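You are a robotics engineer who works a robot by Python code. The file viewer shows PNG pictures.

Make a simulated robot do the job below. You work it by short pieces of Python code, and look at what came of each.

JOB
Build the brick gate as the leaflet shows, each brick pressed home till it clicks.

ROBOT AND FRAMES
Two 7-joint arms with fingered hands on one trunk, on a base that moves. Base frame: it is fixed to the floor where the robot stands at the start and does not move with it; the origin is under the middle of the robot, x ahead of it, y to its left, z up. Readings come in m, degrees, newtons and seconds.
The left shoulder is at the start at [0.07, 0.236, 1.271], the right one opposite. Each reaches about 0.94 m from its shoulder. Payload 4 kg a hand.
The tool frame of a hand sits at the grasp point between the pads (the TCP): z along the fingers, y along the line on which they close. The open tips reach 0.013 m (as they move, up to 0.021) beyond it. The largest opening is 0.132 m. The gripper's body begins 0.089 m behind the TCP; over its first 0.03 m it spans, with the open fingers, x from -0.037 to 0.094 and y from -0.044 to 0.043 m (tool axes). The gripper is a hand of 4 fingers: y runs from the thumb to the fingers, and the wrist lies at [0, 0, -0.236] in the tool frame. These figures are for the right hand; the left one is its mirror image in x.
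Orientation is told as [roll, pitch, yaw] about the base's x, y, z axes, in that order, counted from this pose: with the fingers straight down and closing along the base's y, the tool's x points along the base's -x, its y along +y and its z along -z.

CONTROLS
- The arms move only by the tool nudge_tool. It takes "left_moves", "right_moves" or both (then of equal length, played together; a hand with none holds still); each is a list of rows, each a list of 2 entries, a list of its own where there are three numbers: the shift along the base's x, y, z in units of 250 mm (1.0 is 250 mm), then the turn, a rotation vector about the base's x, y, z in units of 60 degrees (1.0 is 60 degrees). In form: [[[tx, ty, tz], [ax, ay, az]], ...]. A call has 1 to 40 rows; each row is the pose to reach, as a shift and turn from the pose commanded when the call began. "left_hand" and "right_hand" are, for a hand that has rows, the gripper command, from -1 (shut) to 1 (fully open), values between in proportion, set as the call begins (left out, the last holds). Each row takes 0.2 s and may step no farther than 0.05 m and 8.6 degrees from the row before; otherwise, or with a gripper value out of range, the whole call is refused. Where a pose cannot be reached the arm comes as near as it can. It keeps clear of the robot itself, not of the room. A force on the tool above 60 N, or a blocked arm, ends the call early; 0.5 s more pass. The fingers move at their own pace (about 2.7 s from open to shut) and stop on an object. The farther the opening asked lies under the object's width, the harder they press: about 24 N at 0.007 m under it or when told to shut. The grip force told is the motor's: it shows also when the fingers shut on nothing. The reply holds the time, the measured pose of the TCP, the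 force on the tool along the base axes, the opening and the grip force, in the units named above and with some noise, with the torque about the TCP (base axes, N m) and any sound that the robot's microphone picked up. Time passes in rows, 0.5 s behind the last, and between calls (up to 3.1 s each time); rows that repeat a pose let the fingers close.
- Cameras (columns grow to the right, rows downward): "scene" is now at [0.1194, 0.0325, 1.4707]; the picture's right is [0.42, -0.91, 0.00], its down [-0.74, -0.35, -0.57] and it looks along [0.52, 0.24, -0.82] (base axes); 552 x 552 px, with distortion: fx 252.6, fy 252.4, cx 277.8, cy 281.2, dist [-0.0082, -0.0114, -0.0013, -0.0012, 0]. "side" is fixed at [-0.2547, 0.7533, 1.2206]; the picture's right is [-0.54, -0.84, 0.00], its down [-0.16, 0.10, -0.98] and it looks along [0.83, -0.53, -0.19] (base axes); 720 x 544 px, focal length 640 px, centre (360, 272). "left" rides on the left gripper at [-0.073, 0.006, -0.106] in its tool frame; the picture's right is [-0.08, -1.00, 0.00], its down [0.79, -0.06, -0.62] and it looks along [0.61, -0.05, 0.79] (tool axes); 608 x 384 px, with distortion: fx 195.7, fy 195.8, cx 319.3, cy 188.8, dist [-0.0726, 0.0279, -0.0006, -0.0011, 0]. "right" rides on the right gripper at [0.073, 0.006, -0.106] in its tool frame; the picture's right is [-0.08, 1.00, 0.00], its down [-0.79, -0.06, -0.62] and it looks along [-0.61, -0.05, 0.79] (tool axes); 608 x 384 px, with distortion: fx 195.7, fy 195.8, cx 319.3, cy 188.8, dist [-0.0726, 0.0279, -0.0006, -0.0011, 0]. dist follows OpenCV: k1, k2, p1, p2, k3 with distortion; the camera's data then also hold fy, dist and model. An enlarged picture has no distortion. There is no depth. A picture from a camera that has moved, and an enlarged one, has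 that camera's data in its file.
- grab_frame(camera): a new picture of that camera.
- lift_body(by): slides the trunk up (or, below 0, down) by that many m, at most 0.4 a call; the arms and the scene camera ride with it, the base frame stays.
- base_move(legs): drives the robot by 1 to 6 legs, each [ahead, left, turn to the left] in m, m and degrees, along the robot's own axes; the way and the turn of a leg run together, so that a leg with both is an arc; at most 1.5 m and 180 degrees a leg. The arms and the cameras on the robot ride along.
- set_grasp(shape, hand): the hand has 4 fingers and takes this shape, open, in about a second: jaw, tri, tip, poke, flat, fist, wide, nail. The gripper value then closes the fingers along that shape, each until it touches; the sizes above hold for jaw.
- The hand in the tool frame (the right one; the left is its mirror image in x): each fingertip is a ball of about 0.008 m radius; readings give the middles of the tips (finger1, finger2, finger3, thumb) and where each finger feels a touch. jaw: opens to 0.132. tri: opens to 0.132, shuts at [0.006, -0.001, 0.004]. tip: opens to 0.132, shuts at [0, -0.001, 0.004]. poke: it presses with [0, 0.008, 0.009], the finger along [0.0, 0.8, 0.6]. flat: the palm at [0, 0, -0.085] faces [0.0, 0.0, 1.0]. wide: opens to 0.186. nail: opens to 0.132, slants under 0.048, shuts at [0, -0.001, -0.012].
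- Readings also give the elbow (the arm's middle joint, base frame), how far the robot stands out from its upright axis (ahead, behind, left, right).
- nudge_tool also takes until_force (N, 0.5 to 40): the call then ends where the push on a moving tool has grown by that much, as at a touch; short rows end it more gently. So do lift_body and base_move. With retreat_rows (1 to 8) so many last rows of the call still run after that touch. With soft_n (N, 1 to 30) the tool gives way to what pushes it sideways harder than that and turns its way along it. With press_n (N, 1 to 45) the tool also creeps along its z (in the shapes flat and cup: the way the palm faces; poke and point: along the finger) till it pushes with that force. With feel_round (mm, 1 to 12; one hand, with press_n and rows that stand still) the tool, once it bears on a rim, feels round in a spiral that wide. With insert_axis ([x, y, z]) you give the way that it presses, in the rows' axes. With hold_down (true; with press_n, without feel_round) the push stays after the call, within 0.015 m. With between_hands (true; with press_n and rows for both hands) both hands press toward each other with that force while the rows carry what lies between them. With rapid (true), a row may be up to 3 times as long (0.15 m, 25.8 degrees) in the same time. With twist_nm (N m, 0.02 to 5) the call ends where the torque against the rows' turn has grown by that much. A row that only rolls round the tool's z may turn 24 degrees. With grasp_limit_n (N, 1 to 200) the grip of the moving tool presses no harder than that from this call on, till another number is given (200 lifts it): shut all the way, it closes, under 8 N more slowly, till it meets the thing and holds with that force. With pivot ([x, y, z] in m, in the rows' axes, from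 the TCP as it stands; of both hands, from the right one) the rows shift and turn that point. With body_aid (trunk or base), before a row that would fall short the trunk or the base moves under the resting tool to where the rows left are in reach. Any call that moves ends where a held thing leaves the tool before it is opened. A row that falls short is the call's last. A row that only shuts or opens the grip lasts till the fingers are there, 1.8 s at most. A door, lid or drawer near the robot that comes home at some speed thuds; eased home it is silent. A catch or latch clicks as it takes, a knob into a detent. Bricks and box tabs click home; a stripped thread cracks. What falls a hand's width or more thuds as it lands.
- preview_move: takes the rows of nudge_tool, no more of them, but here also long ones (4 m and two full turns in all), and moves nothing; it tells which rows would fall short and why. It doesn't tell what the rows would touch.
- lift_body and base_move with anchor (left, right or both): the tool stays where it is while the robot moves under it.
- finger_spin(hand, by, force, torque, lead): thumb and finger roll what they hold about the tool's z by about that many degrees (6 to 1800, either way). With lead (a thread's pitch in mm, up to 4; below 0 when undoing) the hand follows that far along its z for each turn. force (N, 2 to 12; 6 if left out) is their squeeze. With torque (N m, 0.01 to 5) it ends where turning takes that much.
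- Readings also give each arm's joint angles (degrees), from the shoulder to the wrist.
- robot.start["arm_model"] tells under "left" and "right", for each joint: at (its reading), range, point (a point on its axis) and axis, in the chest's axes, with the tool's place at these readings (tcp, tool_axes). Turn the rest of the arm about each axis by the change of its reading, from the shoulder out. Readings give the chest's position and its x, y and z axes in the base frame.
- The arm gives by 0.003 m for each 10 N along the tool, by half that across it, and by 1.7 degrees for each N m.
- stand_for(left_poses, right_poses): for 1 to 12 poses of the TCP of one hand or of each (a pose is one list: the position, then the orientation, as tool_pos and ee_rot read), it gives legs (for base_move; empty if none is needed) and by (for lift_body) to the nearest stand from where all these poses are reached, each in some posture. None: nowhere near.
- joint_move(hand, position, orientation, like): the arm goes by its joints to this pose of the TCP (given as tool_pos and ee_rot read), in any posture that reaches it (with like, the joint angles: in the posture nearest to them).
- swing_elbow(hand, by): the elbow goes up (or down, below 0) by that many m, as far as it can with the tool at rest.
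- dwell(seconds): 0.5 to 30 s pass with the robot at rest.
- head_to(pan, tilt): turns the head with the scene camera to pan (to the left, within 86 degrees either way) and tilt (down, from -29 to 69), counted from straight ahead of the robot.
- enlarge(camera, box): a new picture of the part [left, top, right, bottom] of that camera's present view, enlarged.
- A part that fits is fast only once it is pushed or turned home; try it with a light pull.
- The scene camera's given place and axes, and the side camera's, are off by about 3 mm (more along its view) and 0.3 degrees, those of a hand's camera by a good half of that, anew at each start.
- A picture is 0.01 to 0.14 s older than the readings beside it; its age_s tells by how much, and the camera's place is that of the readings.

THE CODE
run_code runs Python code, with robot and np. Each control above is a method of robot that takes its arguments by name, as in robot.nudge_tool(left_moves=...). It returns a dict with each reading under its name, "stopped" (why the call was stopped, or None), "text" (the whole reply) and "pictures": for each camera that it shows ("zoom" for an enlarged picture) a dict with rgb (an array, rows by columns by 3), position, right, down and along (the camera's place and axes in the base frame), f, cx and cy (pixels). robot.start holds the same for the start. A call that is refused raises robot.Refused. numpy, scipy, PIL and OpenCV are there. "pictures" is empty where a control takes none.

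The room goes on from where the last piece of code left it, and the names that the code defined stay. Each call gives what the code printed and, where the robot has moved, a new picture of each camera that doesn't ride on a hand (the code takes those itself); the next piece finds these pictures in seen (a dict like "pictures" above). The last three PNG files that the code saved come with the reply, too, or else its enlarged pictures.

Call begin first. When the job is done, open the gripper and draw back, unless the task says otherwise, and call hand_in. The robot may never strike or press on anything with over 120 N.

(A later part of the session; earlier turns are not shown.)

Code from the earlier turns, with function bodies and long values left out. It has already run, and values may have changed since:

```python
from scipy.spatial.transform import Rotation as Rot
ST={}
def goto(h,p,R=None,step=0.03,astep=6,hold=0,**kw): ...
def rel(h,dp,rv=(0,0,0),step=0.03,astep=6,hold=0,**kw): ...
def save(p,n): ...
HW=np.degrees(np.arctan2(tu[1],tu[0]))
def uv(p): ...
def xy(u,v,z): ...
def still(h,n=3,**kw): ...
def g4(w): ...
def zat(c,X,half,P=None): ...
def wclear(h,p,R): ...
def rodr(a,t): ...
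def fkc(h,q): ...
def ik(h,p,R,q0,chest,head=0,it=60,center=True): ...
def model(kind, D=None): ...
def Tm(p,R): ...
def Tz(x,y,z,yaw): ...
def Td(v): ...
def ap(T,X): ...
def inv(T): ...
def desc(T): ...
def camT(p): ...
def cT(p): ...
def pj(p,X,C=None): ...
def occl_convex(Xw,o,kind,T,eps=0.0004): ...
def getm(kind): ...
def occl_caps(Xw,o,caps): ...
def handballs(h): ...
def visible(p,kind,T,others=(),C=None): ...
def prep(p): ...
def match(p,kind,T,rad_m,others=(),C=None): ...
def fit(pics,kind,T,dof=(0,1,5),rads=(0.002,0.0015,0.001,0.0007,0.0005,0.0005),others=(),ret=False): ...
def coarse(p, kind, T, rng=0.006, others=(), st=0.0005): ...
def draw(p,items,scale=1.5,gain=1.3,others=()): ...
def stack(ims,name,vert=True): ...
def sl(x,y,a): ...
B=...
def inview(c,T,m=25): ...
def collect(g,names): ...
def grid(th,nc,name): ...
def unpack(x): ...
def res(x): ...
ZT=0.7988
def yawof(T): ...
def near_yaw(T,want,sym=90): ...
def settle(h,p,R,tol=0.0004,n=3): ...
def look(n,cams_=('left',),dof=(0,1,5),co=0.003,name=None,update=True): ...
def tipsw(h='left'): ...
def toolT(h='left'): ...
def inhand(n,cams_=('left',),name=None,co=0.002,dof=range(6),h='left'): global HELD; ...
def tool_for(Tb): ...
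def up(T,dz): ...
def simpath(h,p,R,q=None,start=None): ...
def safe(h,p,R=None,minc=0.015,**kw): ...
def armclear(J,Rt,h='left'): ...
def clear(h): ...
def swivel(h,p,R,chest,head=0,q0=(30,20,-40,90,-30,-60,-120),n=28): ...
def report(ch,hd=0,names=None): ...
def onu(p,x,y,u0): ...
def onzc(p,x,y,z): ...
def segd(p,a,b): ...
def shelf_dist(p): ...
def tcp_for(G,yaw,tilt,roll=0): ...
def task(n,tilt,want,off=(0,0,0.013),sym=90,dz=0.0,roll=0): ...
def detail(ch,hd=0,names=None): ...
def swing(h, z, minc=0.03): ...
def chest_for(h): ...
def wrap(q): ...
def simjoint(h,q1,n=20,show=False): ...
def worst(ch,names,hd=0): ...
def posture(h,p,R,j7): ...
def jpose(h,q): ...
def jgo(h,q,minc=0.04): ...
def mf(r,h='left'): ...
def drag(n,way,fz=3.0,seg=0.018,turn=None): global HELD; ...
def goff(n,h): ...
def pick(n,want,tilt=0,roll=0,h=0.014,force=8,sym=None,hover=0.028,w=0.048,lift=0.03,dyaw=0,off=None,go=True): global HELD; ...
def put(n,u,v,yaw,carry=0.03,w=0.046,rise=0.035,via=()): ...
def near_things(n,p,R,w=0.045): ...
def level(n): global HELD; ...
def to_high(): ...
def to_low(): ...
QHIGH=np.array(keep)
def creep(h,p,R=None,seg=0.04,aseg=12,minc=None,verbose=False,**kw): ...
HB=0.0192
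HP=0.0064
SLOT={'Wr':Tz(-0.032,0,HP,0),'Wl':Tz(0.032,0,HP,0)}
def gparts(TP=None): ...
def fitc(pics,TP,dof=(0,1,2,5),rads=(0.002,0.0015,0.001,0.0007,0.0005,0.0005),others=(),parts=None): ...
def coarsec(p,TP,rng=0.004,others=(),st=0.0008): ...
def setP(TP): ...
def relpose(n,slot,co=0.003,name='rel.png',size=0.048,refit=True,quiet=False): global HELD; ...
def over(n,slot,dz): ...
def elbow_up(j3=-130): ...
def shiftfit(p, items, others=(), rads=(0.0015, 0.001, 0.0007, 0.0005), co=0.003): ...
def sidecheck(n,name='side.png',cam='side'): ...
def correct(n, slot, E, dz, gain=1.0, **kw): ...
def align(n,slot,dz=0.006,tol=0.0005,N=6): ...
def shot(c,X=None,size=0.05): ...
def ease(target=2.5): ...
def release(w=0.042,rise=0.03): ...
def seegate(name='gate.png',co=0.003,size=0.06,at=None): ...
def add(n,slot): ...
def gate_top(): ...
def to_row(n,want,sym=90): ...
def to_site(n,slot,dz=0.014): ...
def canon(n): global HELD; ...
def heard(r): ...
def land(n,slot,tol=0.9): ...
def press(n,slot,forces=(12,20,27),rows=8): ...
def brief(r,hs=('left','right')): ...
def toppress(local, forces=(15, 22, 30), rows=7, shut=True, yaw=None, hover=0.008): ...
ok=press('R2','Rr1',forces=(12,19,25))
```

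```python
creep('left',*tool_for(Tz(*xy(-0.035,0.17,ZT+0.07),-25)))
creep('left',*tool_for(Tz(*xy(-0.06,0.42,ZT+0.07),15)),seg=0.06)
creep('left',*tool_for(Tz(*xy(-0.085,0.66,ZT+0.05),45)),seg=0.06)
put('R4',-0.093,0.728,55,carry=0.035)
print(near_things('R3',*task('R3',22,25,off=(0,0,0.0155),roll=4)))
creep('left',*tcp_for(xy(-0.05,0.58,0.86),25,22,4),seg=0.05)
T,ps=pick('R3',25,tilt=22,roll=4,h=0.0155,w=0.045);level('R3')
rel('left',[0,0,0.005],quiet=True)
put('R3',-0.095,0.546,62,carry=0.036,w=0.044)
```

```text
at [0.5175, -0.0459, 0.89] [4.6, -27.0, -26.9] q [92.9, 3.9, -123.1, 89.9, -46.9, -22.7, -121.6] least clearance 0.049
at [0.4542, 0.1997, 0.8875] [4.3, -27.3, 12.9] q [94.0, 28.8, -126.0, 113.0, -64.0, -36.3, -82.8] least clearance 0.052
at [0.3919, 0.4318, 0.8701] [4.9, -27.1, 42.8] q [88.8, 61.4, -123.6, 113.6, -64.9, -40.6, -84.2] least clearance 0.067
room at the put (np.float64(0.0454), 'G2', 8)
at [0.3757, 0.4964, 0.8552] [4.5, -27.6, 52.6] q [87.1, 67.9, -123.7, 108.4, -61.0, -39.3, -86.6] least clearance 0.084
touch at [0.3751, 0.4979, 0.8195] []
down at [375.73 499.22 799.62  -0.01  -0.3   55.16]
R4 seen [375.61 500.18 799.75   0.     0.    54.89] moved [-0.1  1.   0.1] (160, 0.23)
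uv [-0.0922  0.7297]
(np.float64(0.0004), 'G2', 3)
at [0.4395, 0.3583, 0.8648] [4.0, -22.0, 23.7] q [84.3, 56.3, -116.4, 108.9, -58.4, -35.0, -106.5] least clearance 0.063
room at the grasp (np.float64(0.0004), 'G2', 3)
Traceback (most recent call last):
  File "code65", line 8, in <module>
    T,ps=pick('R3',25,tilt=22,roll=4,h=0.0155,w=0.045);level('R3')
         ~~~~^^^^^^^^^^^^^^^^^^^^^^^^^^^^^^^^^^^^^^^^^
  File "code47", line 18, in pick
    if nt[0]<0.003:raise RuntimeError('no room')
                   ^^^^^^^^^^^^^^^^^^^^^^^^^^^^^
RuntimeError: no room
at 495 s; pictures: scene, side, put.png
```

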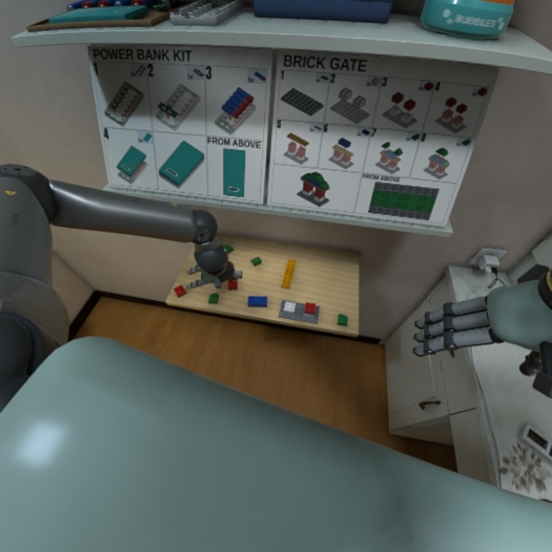

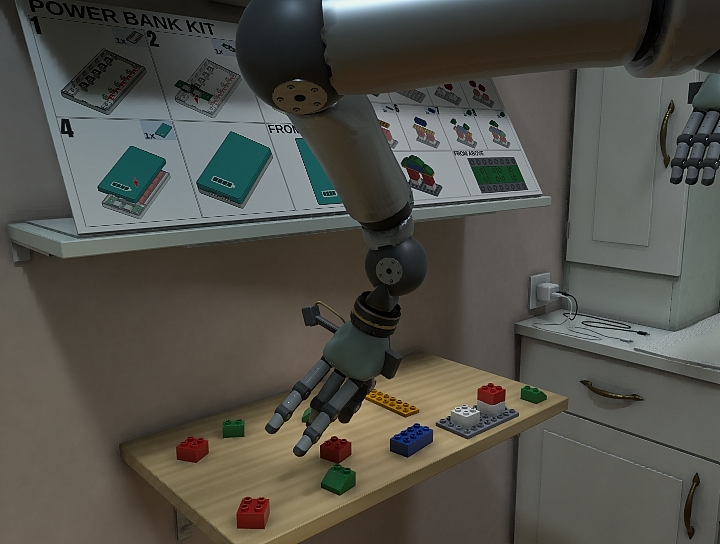

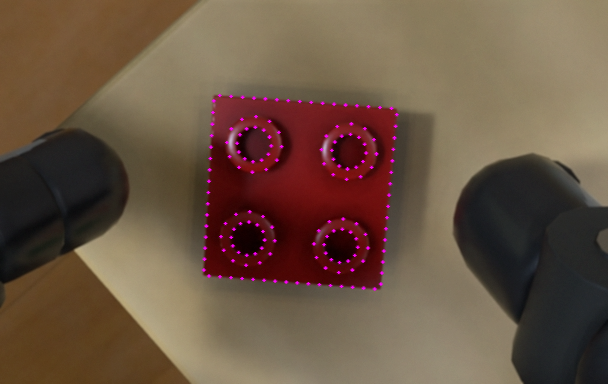

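```python
T,ps=pick('R3',25,tilt=22,roll=4,h=0.0155,w=0.046,dyaw=-7);level('R3')
rel('left',[0,0,0.005],quiet=True)
put('R3',-0.095,0.546,62,carry=0.036,w=0.044)
```

```text
room at the grasp (np.float64(0.0107), 'G2', 3)
at [0.4581, 0.3413, 0.8453] [4.1, -21.8, 16.6] q [82.5, 53.5, -117.1, 104.8, -52.5, -34.0, -116.2] least clearance 0.053
R3 seen [460.95 340.58 798.72   0.     0.    25.  ] moved [ 0.4 -0.1 -0.1] (159, 0.42)
R3 seen [460.88 341.81 799.63   0.     0.    24.96] moved [-0.1  1.2  0.9] (160, 0.38)
R3 seen [461.14 340.16 799.45   0.     0.    25.08] moved [ 0.3 -1.6 -0.2] (159, 0.4)
R3 seen [460.96 341.42 799.88   0.     0.    25.01] moved [-0.2  1.3  0.4] (159, 0.33)
tips [[27.2, 99.0, 47.2], [4.5, 32.3, 16.4], [-14.5, 104.7, 29.3], [-3.7, -30.6, 14.6]]
left pos [0.4595, 0.342, 0.8197] rot [4.4, -22.0, 16.7] F [0.1, -0.6, -0.1] T [0.01, 0.03, -0.01] w 0.0276 gf 8.3 elbow [0.23, 0.4901, 1.2763]
t 503.2 stopped None ['left_mean force: [-0.35, 0.02, -0.28]', 'left_touch: [-, [-0.0013, 0.0147, 0.0049], -, [0.0008, -0.0176, 0.0039]]', 'right_mean force: [0.11, -0.29, 0.1]', "left joints allow a turn about the tool's z of: [60.0, -310.0]"]
R3 world [459.92 342.19 830.61   0.92  -0.64  23.54] in hand [ -6.19  -1.29 -17.82  -0.99  21.75   5.74] (148, 0.37)
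room at the put (np.float64(0.0115), 'B', 7)
at [0.3982, 0.3182, 0.8546] [4.4, -22.1, 54.9] q [83.6, 40.6, -118.8, 106.4, -75.5, -30.4, -54.8] least clearance 0.055
touch at [0.4025, 0.3174, 0.8189] []
down at [403.17 317.94 800.01  -0.01  -0.1   62.15]
R3 seen [402.71 318.29 799.55   0.     0.    61.73] moved [-0.5  0.3 -0.5] (160, 0.25)
uv [-0.0934  0.5458]
at 516 s; pictures: scene, side, hand.png, put.png
```

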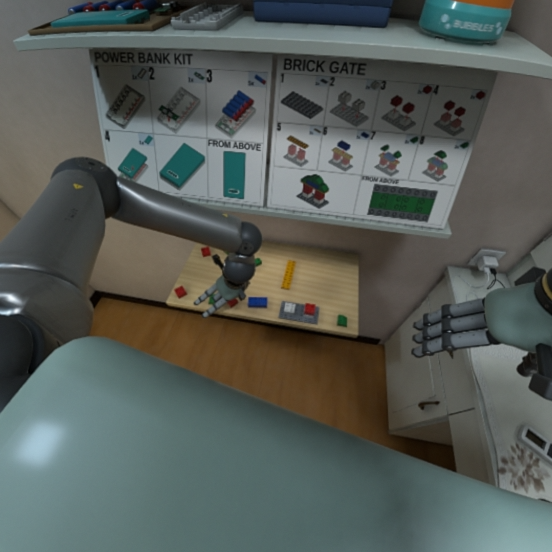

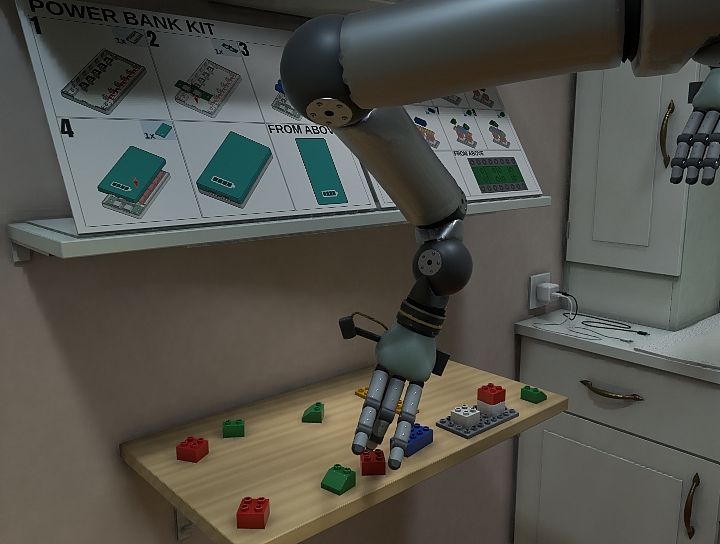

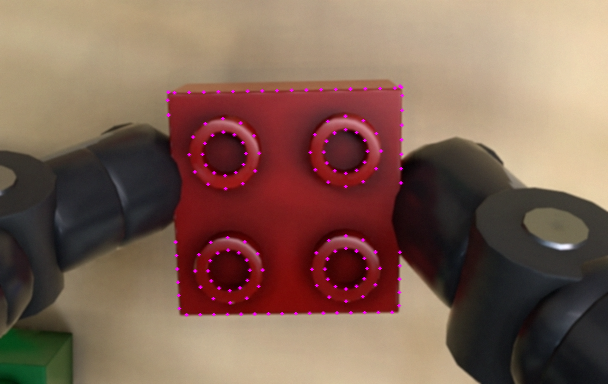

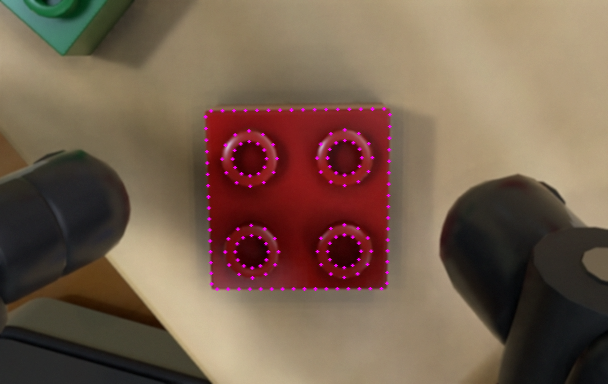

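```python
def place(n,slot,forces=(12,19,25)):
    canon(n);E=to_site(n,slot);E=land(n,slot);ok=press(n,slot,forces=forces)
    if ok: release();add(n,slot);p=seegate()
    save(shot('side',B['P'][1][:3,3]+[0,0,SLOT[slot][2,3]*0.7+0.01],0.07),'side.png');return ok
creep('left',*tcp_for(xy(-0.10,0.546,0.86),62,0),grip=g4(0.045));elbow_up()
T,ps=pick('R3',60,tilt=0,roll=0,h=0.0145,w=0.045,force=24)
ok=place('R3','Rl1');print(ok)
```

```text
at [0.3939, 0.3166, 0.8652] [-0.1, 0.3, 61.9] q [83.3, 55.3, -111.2, 103.6, -64.4, -9.7, -71.3] least clearance 0.042
elbow up: clearance 0.042 -> 0.047 least 0.041
  q [94.8, 50.7, -129.7, 104.4, -54.1, -5.3, -67.2] {'arm': np.float64(0.045)} None False
room at the grasp (np.float64(0.0155), 'G2', 6)
at [0.4019, 0.3183, 0.8475] [0.0, 0.3, 61.9] q [90.8, 50.1, -126.7, 100.8, -54.0, -5.7, -69.5] least clearance 0.032
R3 seen [402.28 318.79 799.49   0.     0.    61.72] moved [-0.4  0.5 -0.1] (192, 0.47)
R3 seen [401.58 317.8  799.17   0.     0.    61.62] moved [-0.7 -1.  -0.3] (188, 0.41)
R3 seen [401.88 318.14 799.63   0.     0.    61.67] moved [0.3 0.3 0.5] (188, 0.4)
tips [[23.0, 100.5, 28.5], [0.1, 31.2, 12.5], [-22.1, 100.1, 27.5], [-0.4, -30.7, 15.0]]
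left pos [0.401, 0.3184, 0.8183] rot [0.0, -0.3, 61.4] F [-0.6, -0.7, -0.2] T [0.0, 0.04, -0.01] w 0.0284 gf 24.7 elbow [0.2469, 0.4817, 1.3072]
t 525.7 stopped None ['left_mean force: [0.02, -0.02, -0.04]', 'left_touch: [-, [0.0003, 0.0152, 0.0037], -, [0.0003, -0.0171, 0.0032]]', 'right_mean force: [-0.39, 0.06, -0.11]', "left joints allow a turn about the tool's z of: [110.0, -250.0]"]
R3 world [399.95 318.36 829.8    0.77   0.63  61.64] in hand [ -0.12  -0.57 -17.36   0.39   0.56   0.2 ] (175, 0.41)
at [0.3945, 0.3166, 0.8591] [-0.8, -0.3, 61.4] q [90.9, 53.0, -123.2, 104.8, -57.7, -8.0, -69.2] least clearance 0.045
at [0.4032, 0.2398, 0.8779] [-0.4, -0.8, 98.3] q [87.5, 43.9, -114.0, 105.6, -66.1, -9.3, -21.3] least clearance 0.044
at [0.4281, 0.1233, 0.8787] [-0.5, -0.6, 98.7] q [85.9, 25.8, -110.8, 96.6, -68.3, -7.0, -11.0] least clearance 0.048
elbow up: clearance 0.048 -> 0.05 least 0.049
  q [98.9, 18.9, -130.7, 99.2, -52.0, 1.9, -3.0] {'arm': np.float64(0.051)} None False
at [0.4368, 0.1246, 0.8533] [-0.5, -0.6, 98.7] q [94.5, 19.2, -128.8, 95.1, -53.0, 0.3, -6.4] least clearance 0.04
brick from its place [-0.2   0.75 10.39 -1.55  0.    0.02] hand [ -0.17  -0.12 -17.2   -0.94   0.68   0.02] (171, 0.27) plate [440.75  93.97 799.24  98.79] (532, 0.21)
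side view: gate shift [ 0.3  -0.36]  brick against gate (right, down) [-0.26 -0.35]
brick from its place [-0.2   0.75 10.37 -1.53  0.01 -0.01] hand [ -0.18  -0.11 -17.2   -0.92   0.69  -0.  ] (172, 0.27) plate [440.75  93.97 799.24  98.79] (534, 0.2)
brick from its place [ 0.54 -0.73  6.64  0.01  0.2   0.05] hand [ -0.12  -0.12 -17.13  -0.96   0.67   0.08] (173, 0.26) plate [440.14  93.73 799.07  98.67] (528, 0.23)
brick from its place [-0.28  0.07  5.71 -0.17  0.37  0.04] hand [ -0.17  -0.13 -17.12  -0.92   0.77   0.05] (173, 0.23) plate [440.81  92.84 798.51  98.65] (513, 0.23)
touch at [0.4369, 0.1249, 0.8449] []
brick from its place [-0.28  0.16  2.92 -0.14  0.2   0.03] hand [ -0.05  -0.02 -16.99  -1.09   0.65   0.08] (176, 0.25) plate [441.59  95.3  800.35  98.71] (503, 0.22)
press 12 [-1.8, 0.9, 12.2] [-0.02, 0.03, -0.02] 0.0294 ['heard: click'] ['left_touch: [-, [0.0004, 0.0162, 0.0041], -, [0.0005, -0.0148, 0.0023]]']
brick from its place [-0.37  0.12 -0.26 -0.01  0.41  0.03] hand [ -0.06   0.37 -16.05  -0.81   0.86  -0.  ] (179, 0.3) plate [440.98  95.21 799.79  98.82] (525, 0.18)
eased to 2.76
open 0.0429 [ 0.04 -0.03  0.06]
gate [441.65  96.06 799.58  98.74] [-0.0891  0.3202] (998, 0.27)
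True
at 553 s; pictures: scene, side, rel.png, gate.png, side.png
```

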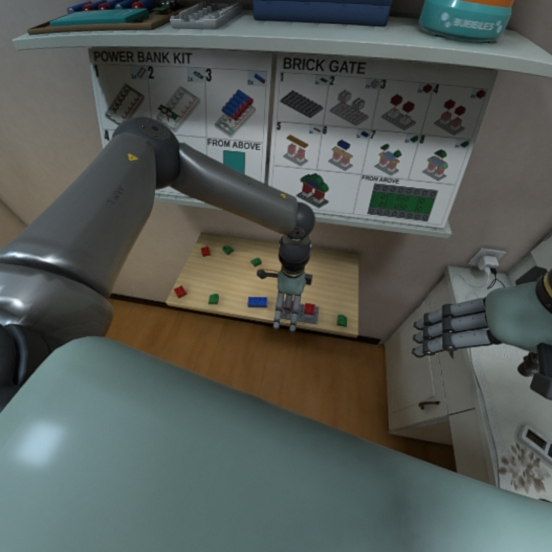

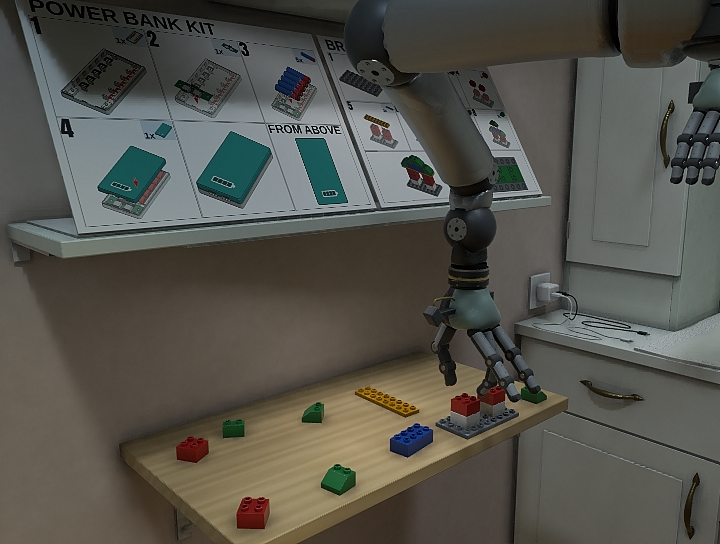

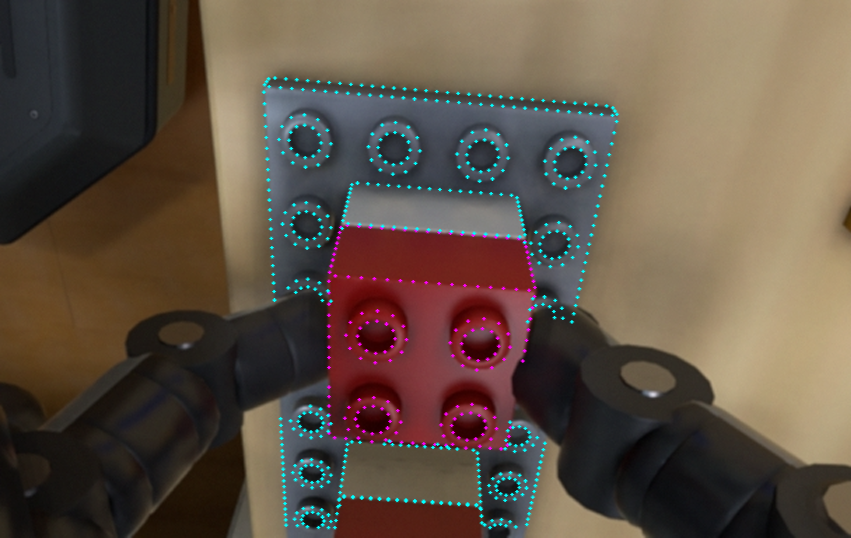

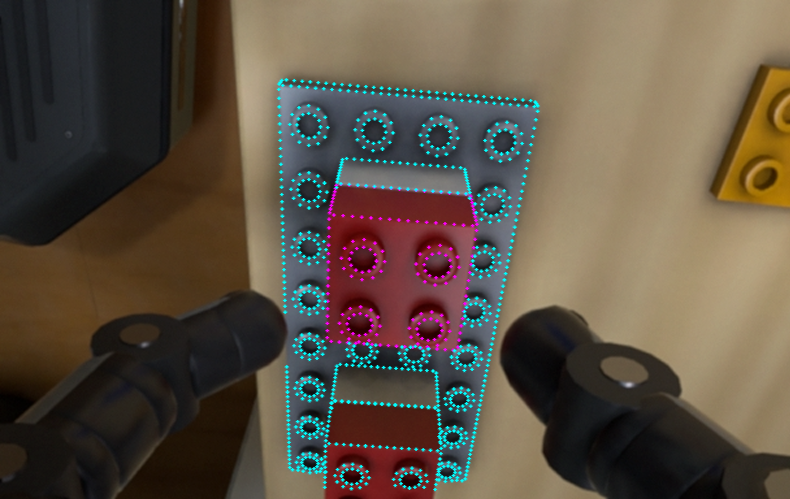

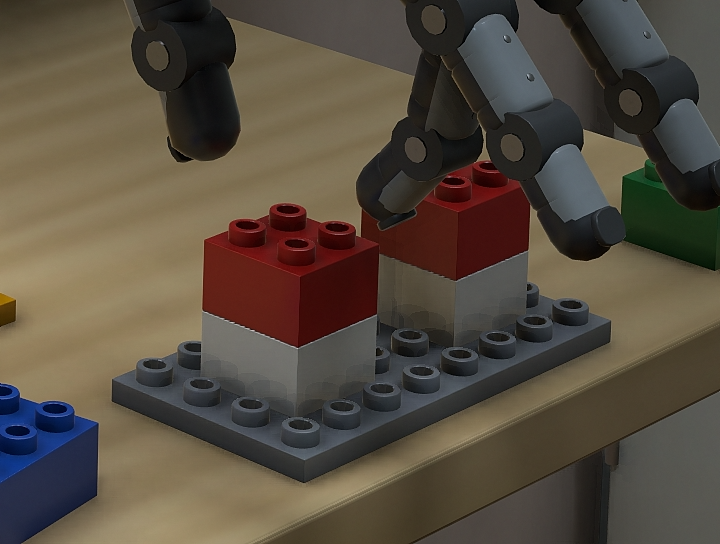

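```python
still('left',1,grip=g4(0.046),quiet=True)
to_row('R4',55)
T,ps=pick('R4',55,tilt=0,roll=0,h=0.0145,w=0.046,force=24)
ok=place('R4','Rr2');print(ok)
```

```text
at [0.432, 0.1244, 0.8782] [0.3, 0.0, 98.6] q [93.8, 22.5, -123.4, 97.1, -57.9, -0.1, -7.8] least clearance 0.043
at [0.4084, 0.2022, 0.8763] [-0.1, -0.1, 98.6] q [93.0, 35.4, -123.7, 104.2, -58.3, -5.4, -14.7] least clearance 0.049
at [0.3689, 0.502, 0.8636] [-0.1, -0.1, 54.6] q [91.3, 72.2, -123.0, 93.0, -58.0, -1.5, -104.9] least clearance 0.046
room at the grasp (np.float64(0.0679), 'G2', 7)
at [0.376, 0.5, 0.847] [0.1, -0.1, 54.7] q [88.7, 69.7, -123.2, 90.2, -55.5, -0.8, -104.8] least clearance 0.037
R4 seen [374.69 500.43 798.11   0.     0.    54.79] moved [-0.9  0.3 -1.6] (190, 0.5)
R4 seen [375.61 500.31 798.73   0.     0.    54.91] moved [ 0.9 -0.1  0.6] (185, 0.49)
R4 seen [375.85 500.98 799.68   0.     0.    54.87] moved [0.2 0.7 0.9] (188, 0.45)
tips [[21.3, 104.7, 30.7], [-1.7, 32.8, 13.9], [-24.8, 104.3, 31.8], [-0.6, -30.9, 14.9]]
left pos [0.3742, 0.5016, 0.8183] rot [0.0, 0.0, 55.3] F [0.4, 0.2, -0.5] T [0.01, 0.01, 0.0] w 0.0281 gf 24.3 elbow [0.151, 0.5504, 1.3074]
t 569.9 stopped None ['left_mean force: [-0.08, -0.25, 0.14]', 'left_touch: [-, [-0.001, 0.0163, 0.0039], -, [0.0002, -0.016, 0.0031]]', 'right_mean force: [0.23, 0.01, 0.2]', "left joints allow a turn about the tool's z of: [70.0, -280.0]"]
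R4 world [372.63 500.31 830.23  -0.56   0.03  55.22] in hand [ -1.35  -0.   -16.91  -0.57   0.08   0.02] (178, 0.47)
at [0.3678, 0.4992, 0.8581] [0.5, 0.1, 55.1] q [86.8, 71.7, -118.0, 91.9, -59.4, -2.1, -105.0] least clearance 0.044
at [0.3999, 0.2418, 0.8782] [0.4, 0.0, 98.9] q [82.0, 45.8, -107.4, 104.4, -68.9, -10.8, -23.8] least clearance 0.04
at [0.4382, 0.0652, 0.8759] [0.5, -0.5, 98.7] q [80.8, 17.4, -104.3, 87.0, -73.1, -7.5, -11.6] least clearance 0.04
elbow up: clearance 0.04 -> 0.045 least 0.041
  q [96.5, 9.8, -129.5, 91.0, -52.0, 6.2, -0.3] {'arm': np.float64(0.045)} None False
at [0.4483, 0.0657, 0.8774] [0.7, 0.0, 98.9] q [96.5, 10.5, -128.6, 89.9, -52.6, 6.9, -1.9] least clearance 0.035
brick from its place [ 2.84 -2.03 14.72  0.14 -0.34 -0.05] hand [ -1.31   0.01 -16.98  -0.45  -0.18  -0.13] (169, 0.27) plate [439.81  93.75 798.75  98.7 ] (430, 0.33)
side view: gate shift [-0.63 -0.84]  brick against gate (right, down) [-0.05 -0.27]
brick from its place [ 2.85 -2.01 14.73  0.16 -0.35 -0.05] hand [ -1.27   0.02 -16.97  -0.42  -0.19  -0.12] (170, 0.29) plate [439.81  93.78 798.74  98.71] (429, 0.32)
brick from its place [-0.15  0.46  5.91 -0.07 -0.36 -0.01] hand [ -1.28  -0.05 -16.97  -0.62  -0.17  -0.04] (168, 0.25) plate [440.71  95.08 799.44  98.74] (413, 0.34)
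touch at [0.4459, 0.0626, 0.8637] []
brick from its place [-0.24  0.    2.78 -0.    0.55 -0.08] hand [ -1.53  -0.04 -16.98  -0.58   0.68  -0.15] (173, 0.23) plate [440.45  93.41 798.74  98.7 ] (418, 0.31)
press 12 [-0.7, 0.4, 11.2] [-0.03, 0.02, 0.03] 0.0286 ['heard: click'] ['left_touch: [-, [0.0001, 0.0162, 0.0039], -, [0.0002, -0.0159, 0.0029]]']
brick from its place [-0.31  0.02 -0.45 -0.36  0.38 -0.07] hand [ -1.45   0.24 -16.08  -0.7    0.38  -0.13] (156, 0.26) plate [440.44  94.23 799.85  98.78] (401, 0.29)
eased to 3.67
open 0.042 [ 0.2  -0.21  0.03]
gate [439.29  93.67 798.24  98.61] [-0.0918  0.3182] (663, 0.28)
True
at 599 s; pictures: scene, side, rel.png, gate.png, side.png
```

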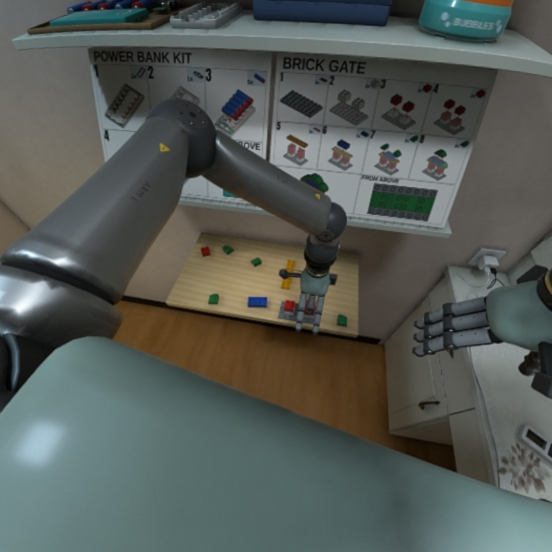

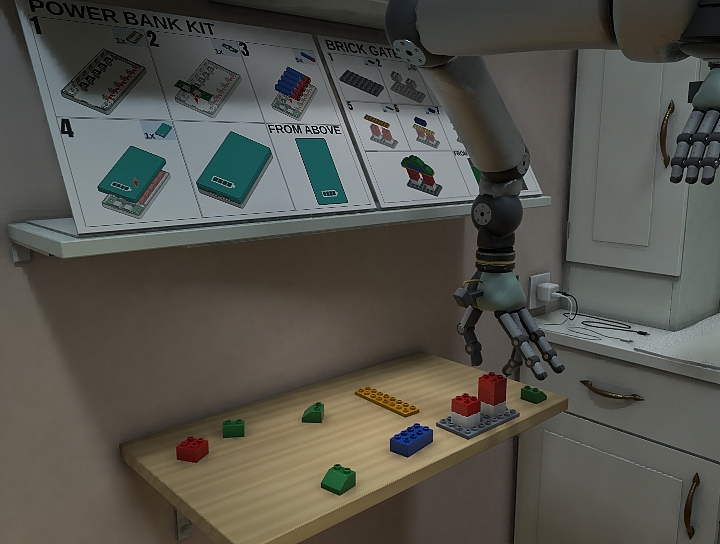

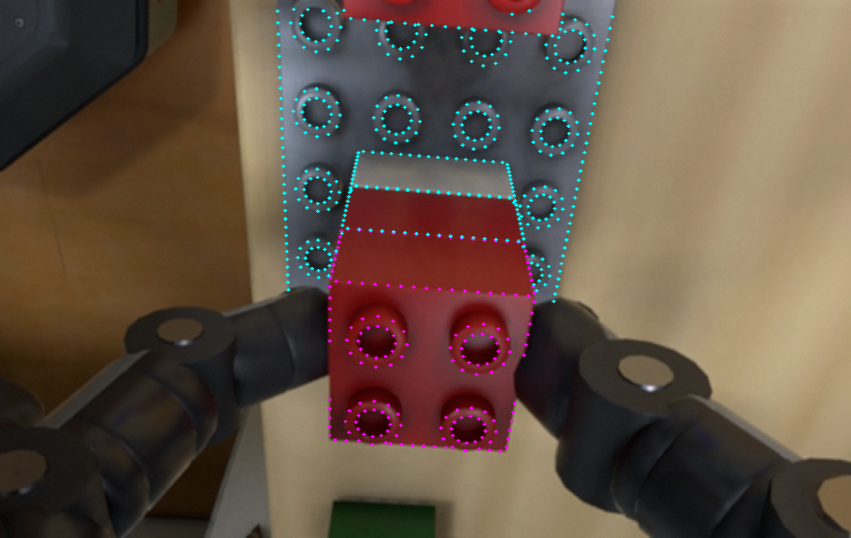

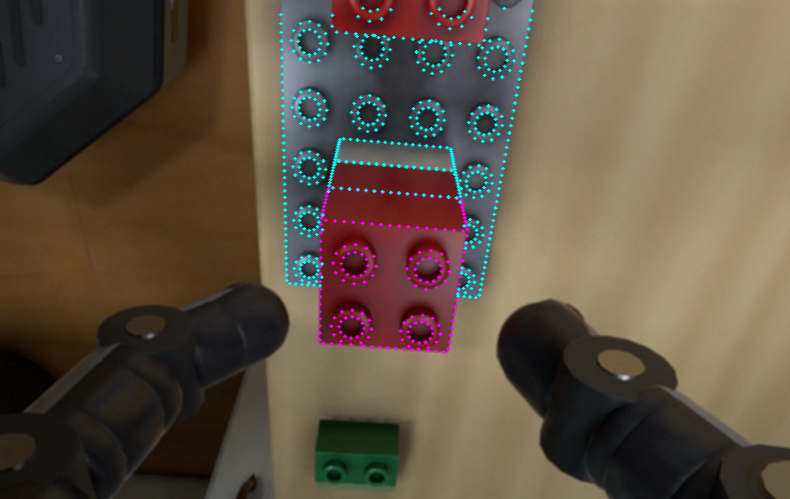

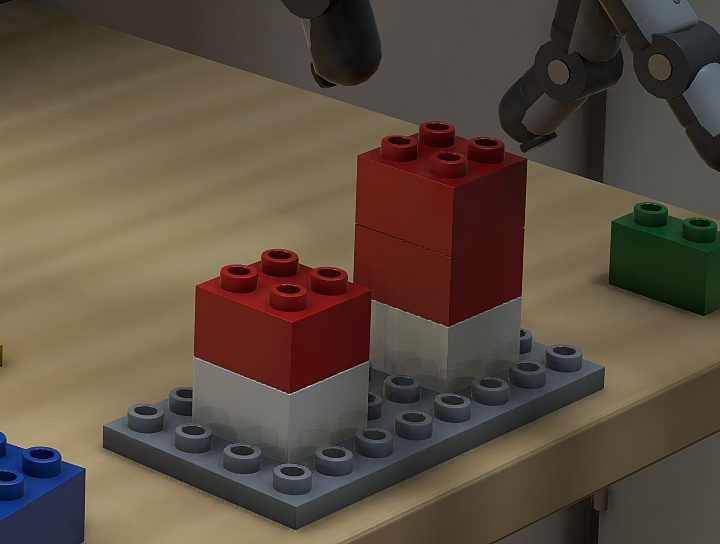

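```python
def simjoint(h,q1,n=20,show=False):
    ch,hd=chest_for(h);C=Rot.from_euler('z',hd,degrees=True).as_matrix();q0=np.array(ST[h+'_joint angles']);cl=[];lo=[];gd=[]
    for s in np.linspace(0,1,n):
        J,Rt,A=fkc(h,q0+(q1-q0)*s);J=J@C.T+ch;Rt=C@Rt
        tp=J[7]+np.array([[.025,.11,.01],[-.025,.11,.01],[0,-.05,.013],[-.095,0,-.09],[0,.03,.013]])@Rt.T
        cl.append(min(armclear(J,Rt,h),min(shelf_dist(t) for t in tp)-0.01));lo.append(tp[:,2].min())
        X=ap(inv(B['P'][1]),tp);gd.append(np.linalg.norm(np.maximum(0,np.c_[np.abs(X[:,0])-.064,np.abs(X[:,1])-.02,X[:,2]-(gate_top()-ZT)]),axis=1).min())
    print('  least gap to the gate %.3f'%min(gd))
    return round(min(min(cl),min(gd)+0.015),3),round(min(lo),3)
creep('left',*tcp_for(xy(-0.10,0.30,0.91),HW+90,0))
creep('left',*tcp_for(xy(-0.11,0.48,0.92),50,15),seg=0.06)
creep('left',*jpose('left',QHIGH),seg=0.06,grip=g4(0.046))
to_low()
```

```text
at [0.4319, 0.0747, 0.9137] [0.1, -0.2, 98.7] q [100.5, 14.2, -126.0, 97.6, -55.8, 5.9, 0.8] least clearance 0.053
at [0.3964, 0.2519, 0.9265] [0.0, -15.2, 49.6] q [103.1, 35.7, -129.8, 118.6, -66.3, -17.1, -50.9] least clearance 0.059
at [0.3645, 0.326, 0.9462] [0.0, -35.3, 9.0] q [86.9, 77.6, -122.9, 137.1, -36.6, -55.1, -135.9] least clearance 0.074
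  least gap to the gate 0.145
joint path clearance 0.1 lowest 0.924
left pos [0.3627, 0.3282, 0.9532] rot [-0.2, -35.4, 9.2] F [0.2, -0.5, -0.3] T [0.02, -0.02, 0.0] w 0.0452 gf 0.2 elbow [0.0948, 0.5719, 1.323]
t 609.8 stopped None []
  asked [  83.   79. -117.  138.  -40.  -54. -135.] got [87.5, 78.8, -121.0, 138.6, -40.4, -54.4, -133.7] {'arm': np.float64(0.113)}
  least gap to the gate 0.064
joint path clearance 0.079 lowest 0.857
left pos [0.3755, 0.2499, 0.9274] rot [-35.0, -1.3, 96.9] F [-0.2, 0.9, 0.1] T [-0.04, 0.01, -0.02] w 0.0452 gf 0.0 elbow [-0.0796, 0.3726, 1.0376]
t 614.3 stopped None []
  asked [ -20.   25.  -12.  136.    2.  -80. -150.] got [-19.6, 24.4, -8.8, 135.0, -10.3, -79.2, -140.1] {'arm': np.float64(0.164)}
  least gap to the gate 0.051
joint path clearance 0.066 lowest 0.854
left pos [0.3741, 0.2505, 0.9283] rot [7.2, -34.6, -3.3] F [-0.8, 0.4, 0.6] T [-0.01, 0.0, -0.01] w 0.0452 gf 0.0 elbow [-0.0751, 0.3862, 1.0416]
t 620.1 stopped None []
  asked [-20.  24.  -9. 135. -10. -79. 122.] got [-19.5, 26.9, -13.0, 135.3, 2.1, -79.1, 114.5] {'arm': np.float64(0.117)}
at 620 s; pictures: scene, side
```

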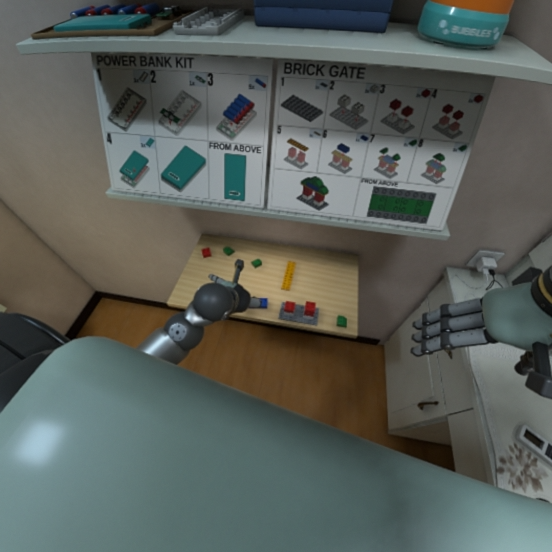

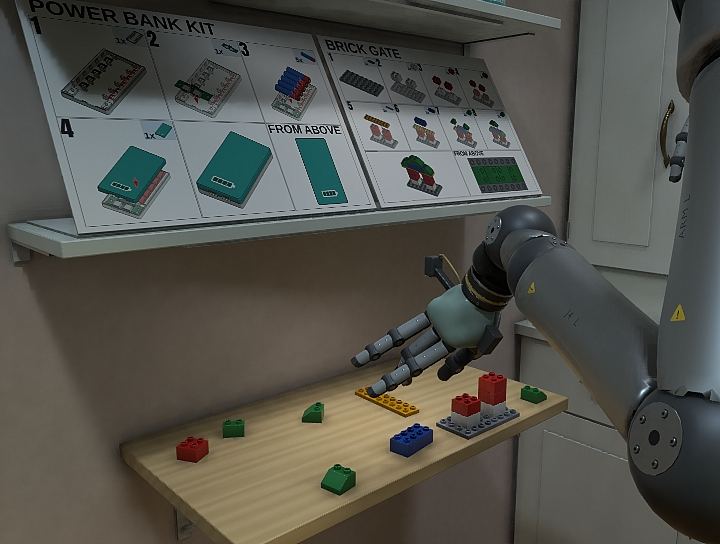

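```python
creep('left',*tcp_for(xy(-0.04,0.62,0.87),30,38,6),seg=0.05)
creep('left',*tcp_for(xy(0.03,0.68,0.85),39,38,6),seg=0.04)
T,ps=pick('R1',39,tilt=38,roll=6,h=0.015,w=0.046,hover=0.022,lift=0.016);level('R1')
creep('left',*tool_for(Tz(*xy(0.0,0.685,ZT+0.02),45)))
put('R1',-0.093,0.668,54,carry=0.032)
```

```text
at [0.4423, 0.399, 0.8719] [7.3, -37.5, 25.4] q [-9.3, 34.0, -13.6, 113.5, 15.7, -75.1, 128.9] least clearance 0.077
at [0.5021, 0.4682, 0.8525] [7.6, -38.1, 34.6] q [2.0, 28.9, -9.5, 95.9, 14.6, -71.9, 127.6] least clearance 0.065
room at the grasp (np.float64(0.0114), 'G1', 7)
at [0.5669, 0.5073, 0.8376] [7.7, -37.3, 34.4] q [13.9, 25.6, -6.8, 77.8, 8.1, -65.1, 125.6] least clearance 0.038
R1 seen [568.6  509.48 799.37   0.     0.    38.77] moved [-0.4  1.1  0.6] (160, 0.48)
R1 seen [569.41 508.94 799.52   0.     0.    38.83] moved [ 0.8 -0.5  0.2] (157, 0.65)
R1 seen [569.43 507.94 799.09   0.     0.    38.86] moved [ 0.  -1.  -0.4] (156, 0.54)
R1 seen [569.98 508.13 798.49   0.     0.    38.8 ] moved [ 0.6  0.2 -0.6] (158, 0.5)
tips [[6.7, 100.2, 52.1], [0.8, 32.8, 17.0], [-29.0, 103.2, 23.6], [-1.3, -29.8, 13.0]]
left pos [0.5673, 0.5029, 0.8184] rot [7.8, -37.8, 33.9] F [2.3, -2.6, 5.6] T [-0.12, -0.17, -0.02] w 0.0293 gf 8.0 elbow [0.1078, 0.3776, 1.0468]
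t 637.2 stopped None ['left_mean force: [2.04, -1.65, 6.27]', 'left_touch: [-, [0.0005, 0.0142, 0.004], -, [0.0031, -0.023, 0.009]]', 'right_mean force: [0.0, -0.3, -0.25]', "left joints allow a turn about the tool's z of: [360.0, -140.0]"]
R1 world [568.03 508.12 813.01   2.2    0.41  38.53] in hand [ -8.97  -1.52 -15.25  -4.58  38.12  -0.34] (153, 0.55)
at [0.4723, 0.4682, 0.8354] [8.0, -37.5, 40.4] q [0.7, 32.4, -16.3, 96.5, 22.9, -75.1, 132.3] least clearance 0.053
room at the put (np.float64(0.0013), 'G2', 7)
Traceback (most recent call last):
  File "code70", line 6, in <module>
    put('R1',-0.093,0.668,54,carry=0.032)
    ~~~^^^^^^^^^^^^^^^^^^^^^^^^^^^^^^^^^^
  File "code47", line 45, in put
    if nt[0]<0.003:raise RuntimeError('no room')
                   ^^^^^^^^^^^^^^^^^^^^^^^^^^^^^
RuntimeError: no room
at 641 s; pictures: scene, side, hand.png
```

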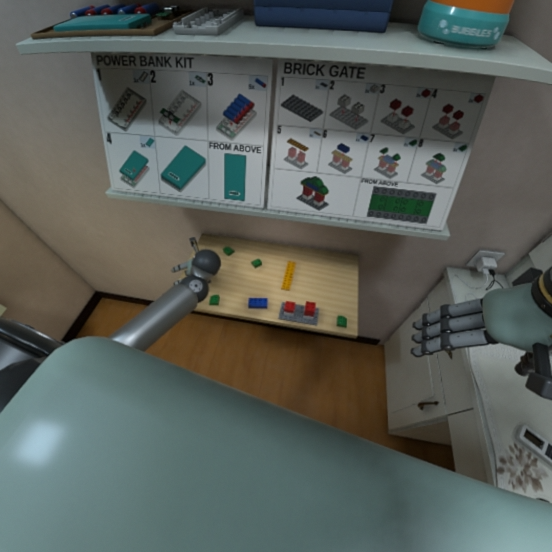

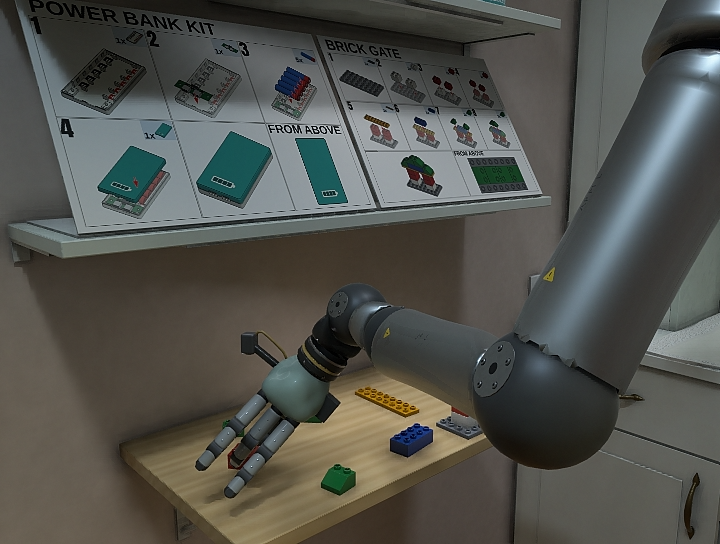

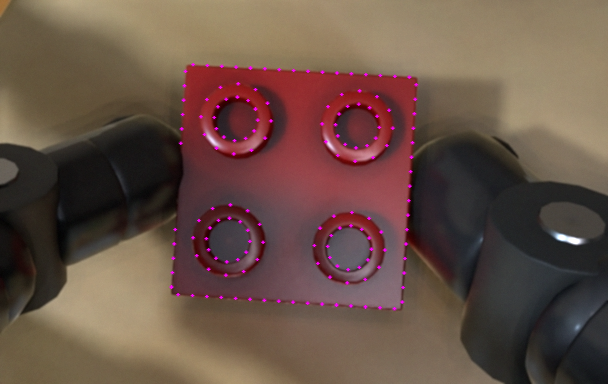

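```python
put('R1',-0.095,0.668,78,carry=0.032)
```

```text
room at the put (np.float64(0.0165), 'G2', 7)
at [0.3808, 0.4383, 0.8517] [8.0, -37.9, 73.2] q [14.0, 46.3, -49.1, 102.0, 43.5, -106.2, 164.5] least clearance 0.091
touch at [0.3825, 0.4344, 0.8176] []
down at [383.26 436.57 799.97  -0.21   0.32  77.73]
R1 seen [382.75 438.58 800.31   0.     0.    77.47] moved [-0.5  2.   0.3] (160, 0.37)
uv [-0.0946  0.6677]
at 652 s; pictures: scene, side, put.png
```

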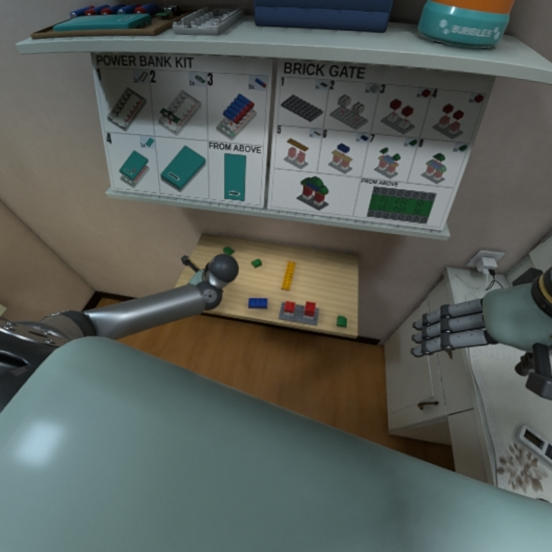

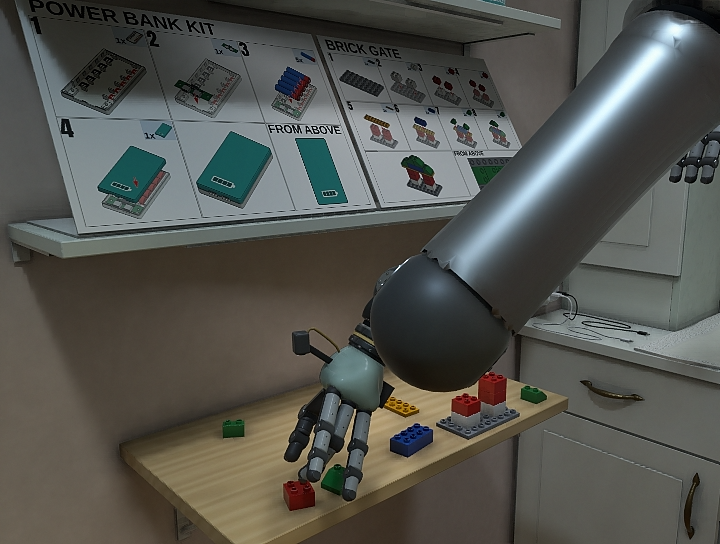

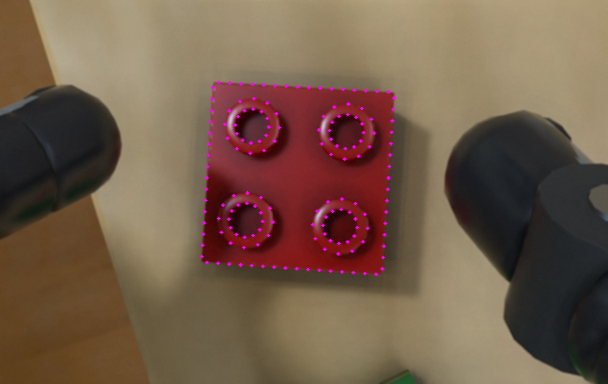

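```python
creep('left',*tcp_for(xy(-0.06,0.60,0.875),45,38,6),seg=0.05,verbose=True)
q1,c=posture('left',*tcp_for(xy(-0.03,0.53,0.875),50,38,6),115);print(q1,c)
jgo('left',q1)
print(simpath('left',*task('G3',38,53,off=(-0.003,0,0.015),sym=180,dz=0.022,roll=6)))
creep('left',*tcp_for(xy(0.04,0.47,0.85),53,38,6),seg=0.035,verbose=True)
```

```text
[13.8, 47.0, -49.9, 106.2, 41.4, -102.6, 159.2] [0.0807, 0.4718, 1.103] 0.102
   [12.6, 47.9, -50.2, 109.8, 39.3, -96.9, 153.8] [0.0735, 0.4762, 1.1041] 0.093
   [10.5, 47.5, -48.0, 112.7, 37.4, -92.0, 146.7] [0.0661, 0.4771, 1.1037] 0.083
at [0.4252, 0.3746, 0.8771] [7.9, -37.8, 40.5] q [10.5, 47.5, -48.0, 112.7, 37.4, -92.0, 146.7] least clearance 0.083
[  42.3668   38.1606  -86.9535   98.1921   77.1399 -107.1761  130.9873] 0.06495269056272181
  least gap to the gate 0.139
joint path clearance 0.065 lowest 0.853
left pos [0.4659, 0.312, 0.8781] rot [8.0, -37.7, 45.2] F [0.4, -0.2, 0.1] T [-0.03, -0.01, 0.0] w 0.046 gf 0.0 elbow [0.1949, 0.4289, 1.1303]
t 657.0 stopped None []
  asked [  42.   38.  -87.   98.   77. -107.  131.] got [40.7, 38.3, -84.5, 98.5, 73.9, -106.2, 132.8] {'arm': np.float64(0.065)}
(np.float64(0.032), np.float64(0.035), array([ 32.1572,  10.5873, -44.5887,  62.3825,  61.1916, -79.6994, 115.9333]))
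   [37.3, 33.0, -76.3, 92.6, 67.4, -103.3, 133.8] [0.1937, 0.3977, 1.1062] 0.066
   [36.5, 26.1, -71.1, 83.3, 66.0, -100.0, 130.8] [0.1991, 0.3603, 1.094] 0.051
   [36.1, 19.6, -65.7, 75.2, 63.7, -96.5, 129.3] [0.2078, 0.3236, 1.0834] 0.037
at [0.5441, 0.261, 0.8543] [7.6, -37.5, 48.3] q [36.1, 19.6, -65.7, 75.2, 63.7, -96.5, 129.3] least clearance 0.037
at 660 s; pictures: scene, side
```

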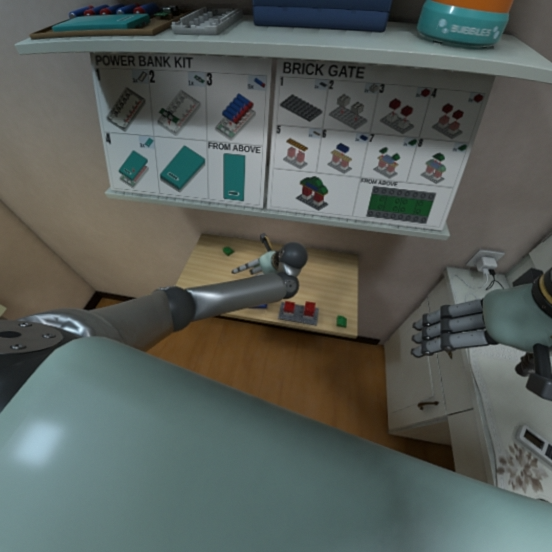

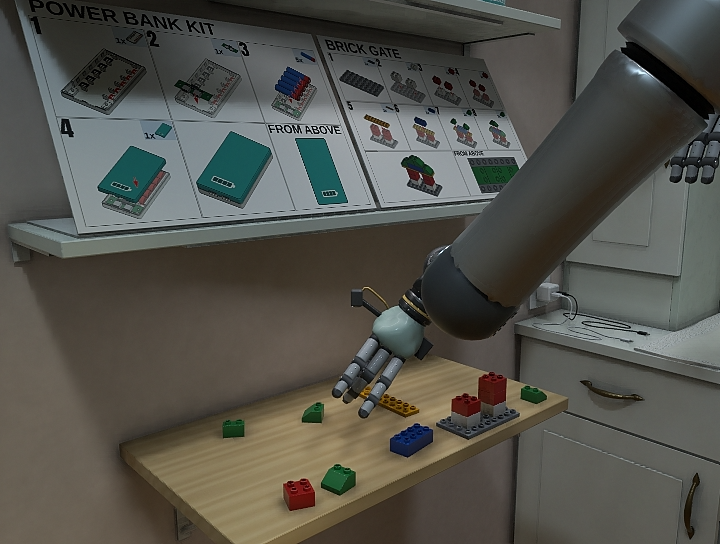

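```python
T,ps=pick('G3',53,tilt=38,roll=5.5,off=[-0.005,0,0.0152],w=0.046,hover=0.018,lift=0.012);level('G3')
creep('left',*tool_for(Tz(*xy(0.0,0.53,ZT+0.018),53)))
print(near_things('G3',*tool_for(Tz(*xy(-0.095,0.549,ZT),62))))
put('G3',-0.095,0.549,62,carry=0.032,w=0.044)
```

```text
room at the grasp (np.float64(0.0473), 'Y', 8)
at [0.5842, 0.3004, 0.835] [6.8, -37.6, 48.7] q [31.7, 13.8, -47.1, 65.7, 54.0, -82.2, 125.3] least clearance 0.036
G3 seen [589.26 308.2  799.17   0.     0.    52.86] moved [-0.6  1.3  0.4] (132, 0.47)
G3 seen [590.39 307.92 798.88   0.     0.    52.66] moved [ 1.1 -0.3 -0.3] (132, 0.44)
G3 seen [590.11 308.45 799.55   0.     0.    52.8 ] moved [-0.3  0.5  0.7] (132, 0.44)
G3 seen [589.   307.97 798.65   0.     0.    52.72] moved [-1.1 -0.5 -0.9] (132, 0.43)
tips [[4.1, 98.9, 52.0], [-4.4, 31.6, 18.7], [-33.2, 103.0, 24.4], [-6.5, -30.7, 13.8]]
left pos [0.5841, 0.3022, 0.8182] rot [6.9, -37.8, 48.2] F [-0.6, 0.5, -0.4] T [0.01, 0.02, -0.02] w 0.0294 gf 3.7 elbow [0.1948, 0.2864, 1.0599]
t 670.6 stopped None ['left_mean force: [0.04, 0.1, 0.16]', 'left_touch: [-, [-0.0009, 0.0149, 0.0035], -, [-0.0001, -0.0158, 0.0039]]', 'right_mean force: [0.0, 0.25, 0.15]', "left joints allow a turn about the tool's z of: [360.0, -90.0]"]
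G3 world [590.28 308.08 812.3    0.35  -0.36  52.76] in hand [ -6.04  -1.93 -17.85  -4.8   37.61   0.52] (125, 0.48)
at [0.4954, 0.3115, 0.8364] [6.8, -37.8, 48.6] q [29.4, 28.9, -66.1, 85.8, 68.9, -94.6, 127.8] least clearance 0.051
(np.float64(0.0081), 'B', 7)
room at the put (np.float64(0.0084), 'B', 7)
at [0.3977, 0.3167, 0.8499] [6.9, -37.4, 57.6] q [39.5, 41.5, -90.9, 103.4, 65.7, -111.2, 157.7] least clearance 0.1
touch at [0.399, 0.3136, 0.8161] []
down at [402.2  318.9  798.25   0.05  -0.31  62.21]
G3 seen [401.69 321.8  798.68   0.     0.    61.24] moved [-0.5  2.9  0.4] (129, 0.23)
uv [-0.0939  0.5494]
at 684 s; pictures: scene, side, hand.png, put.png
```

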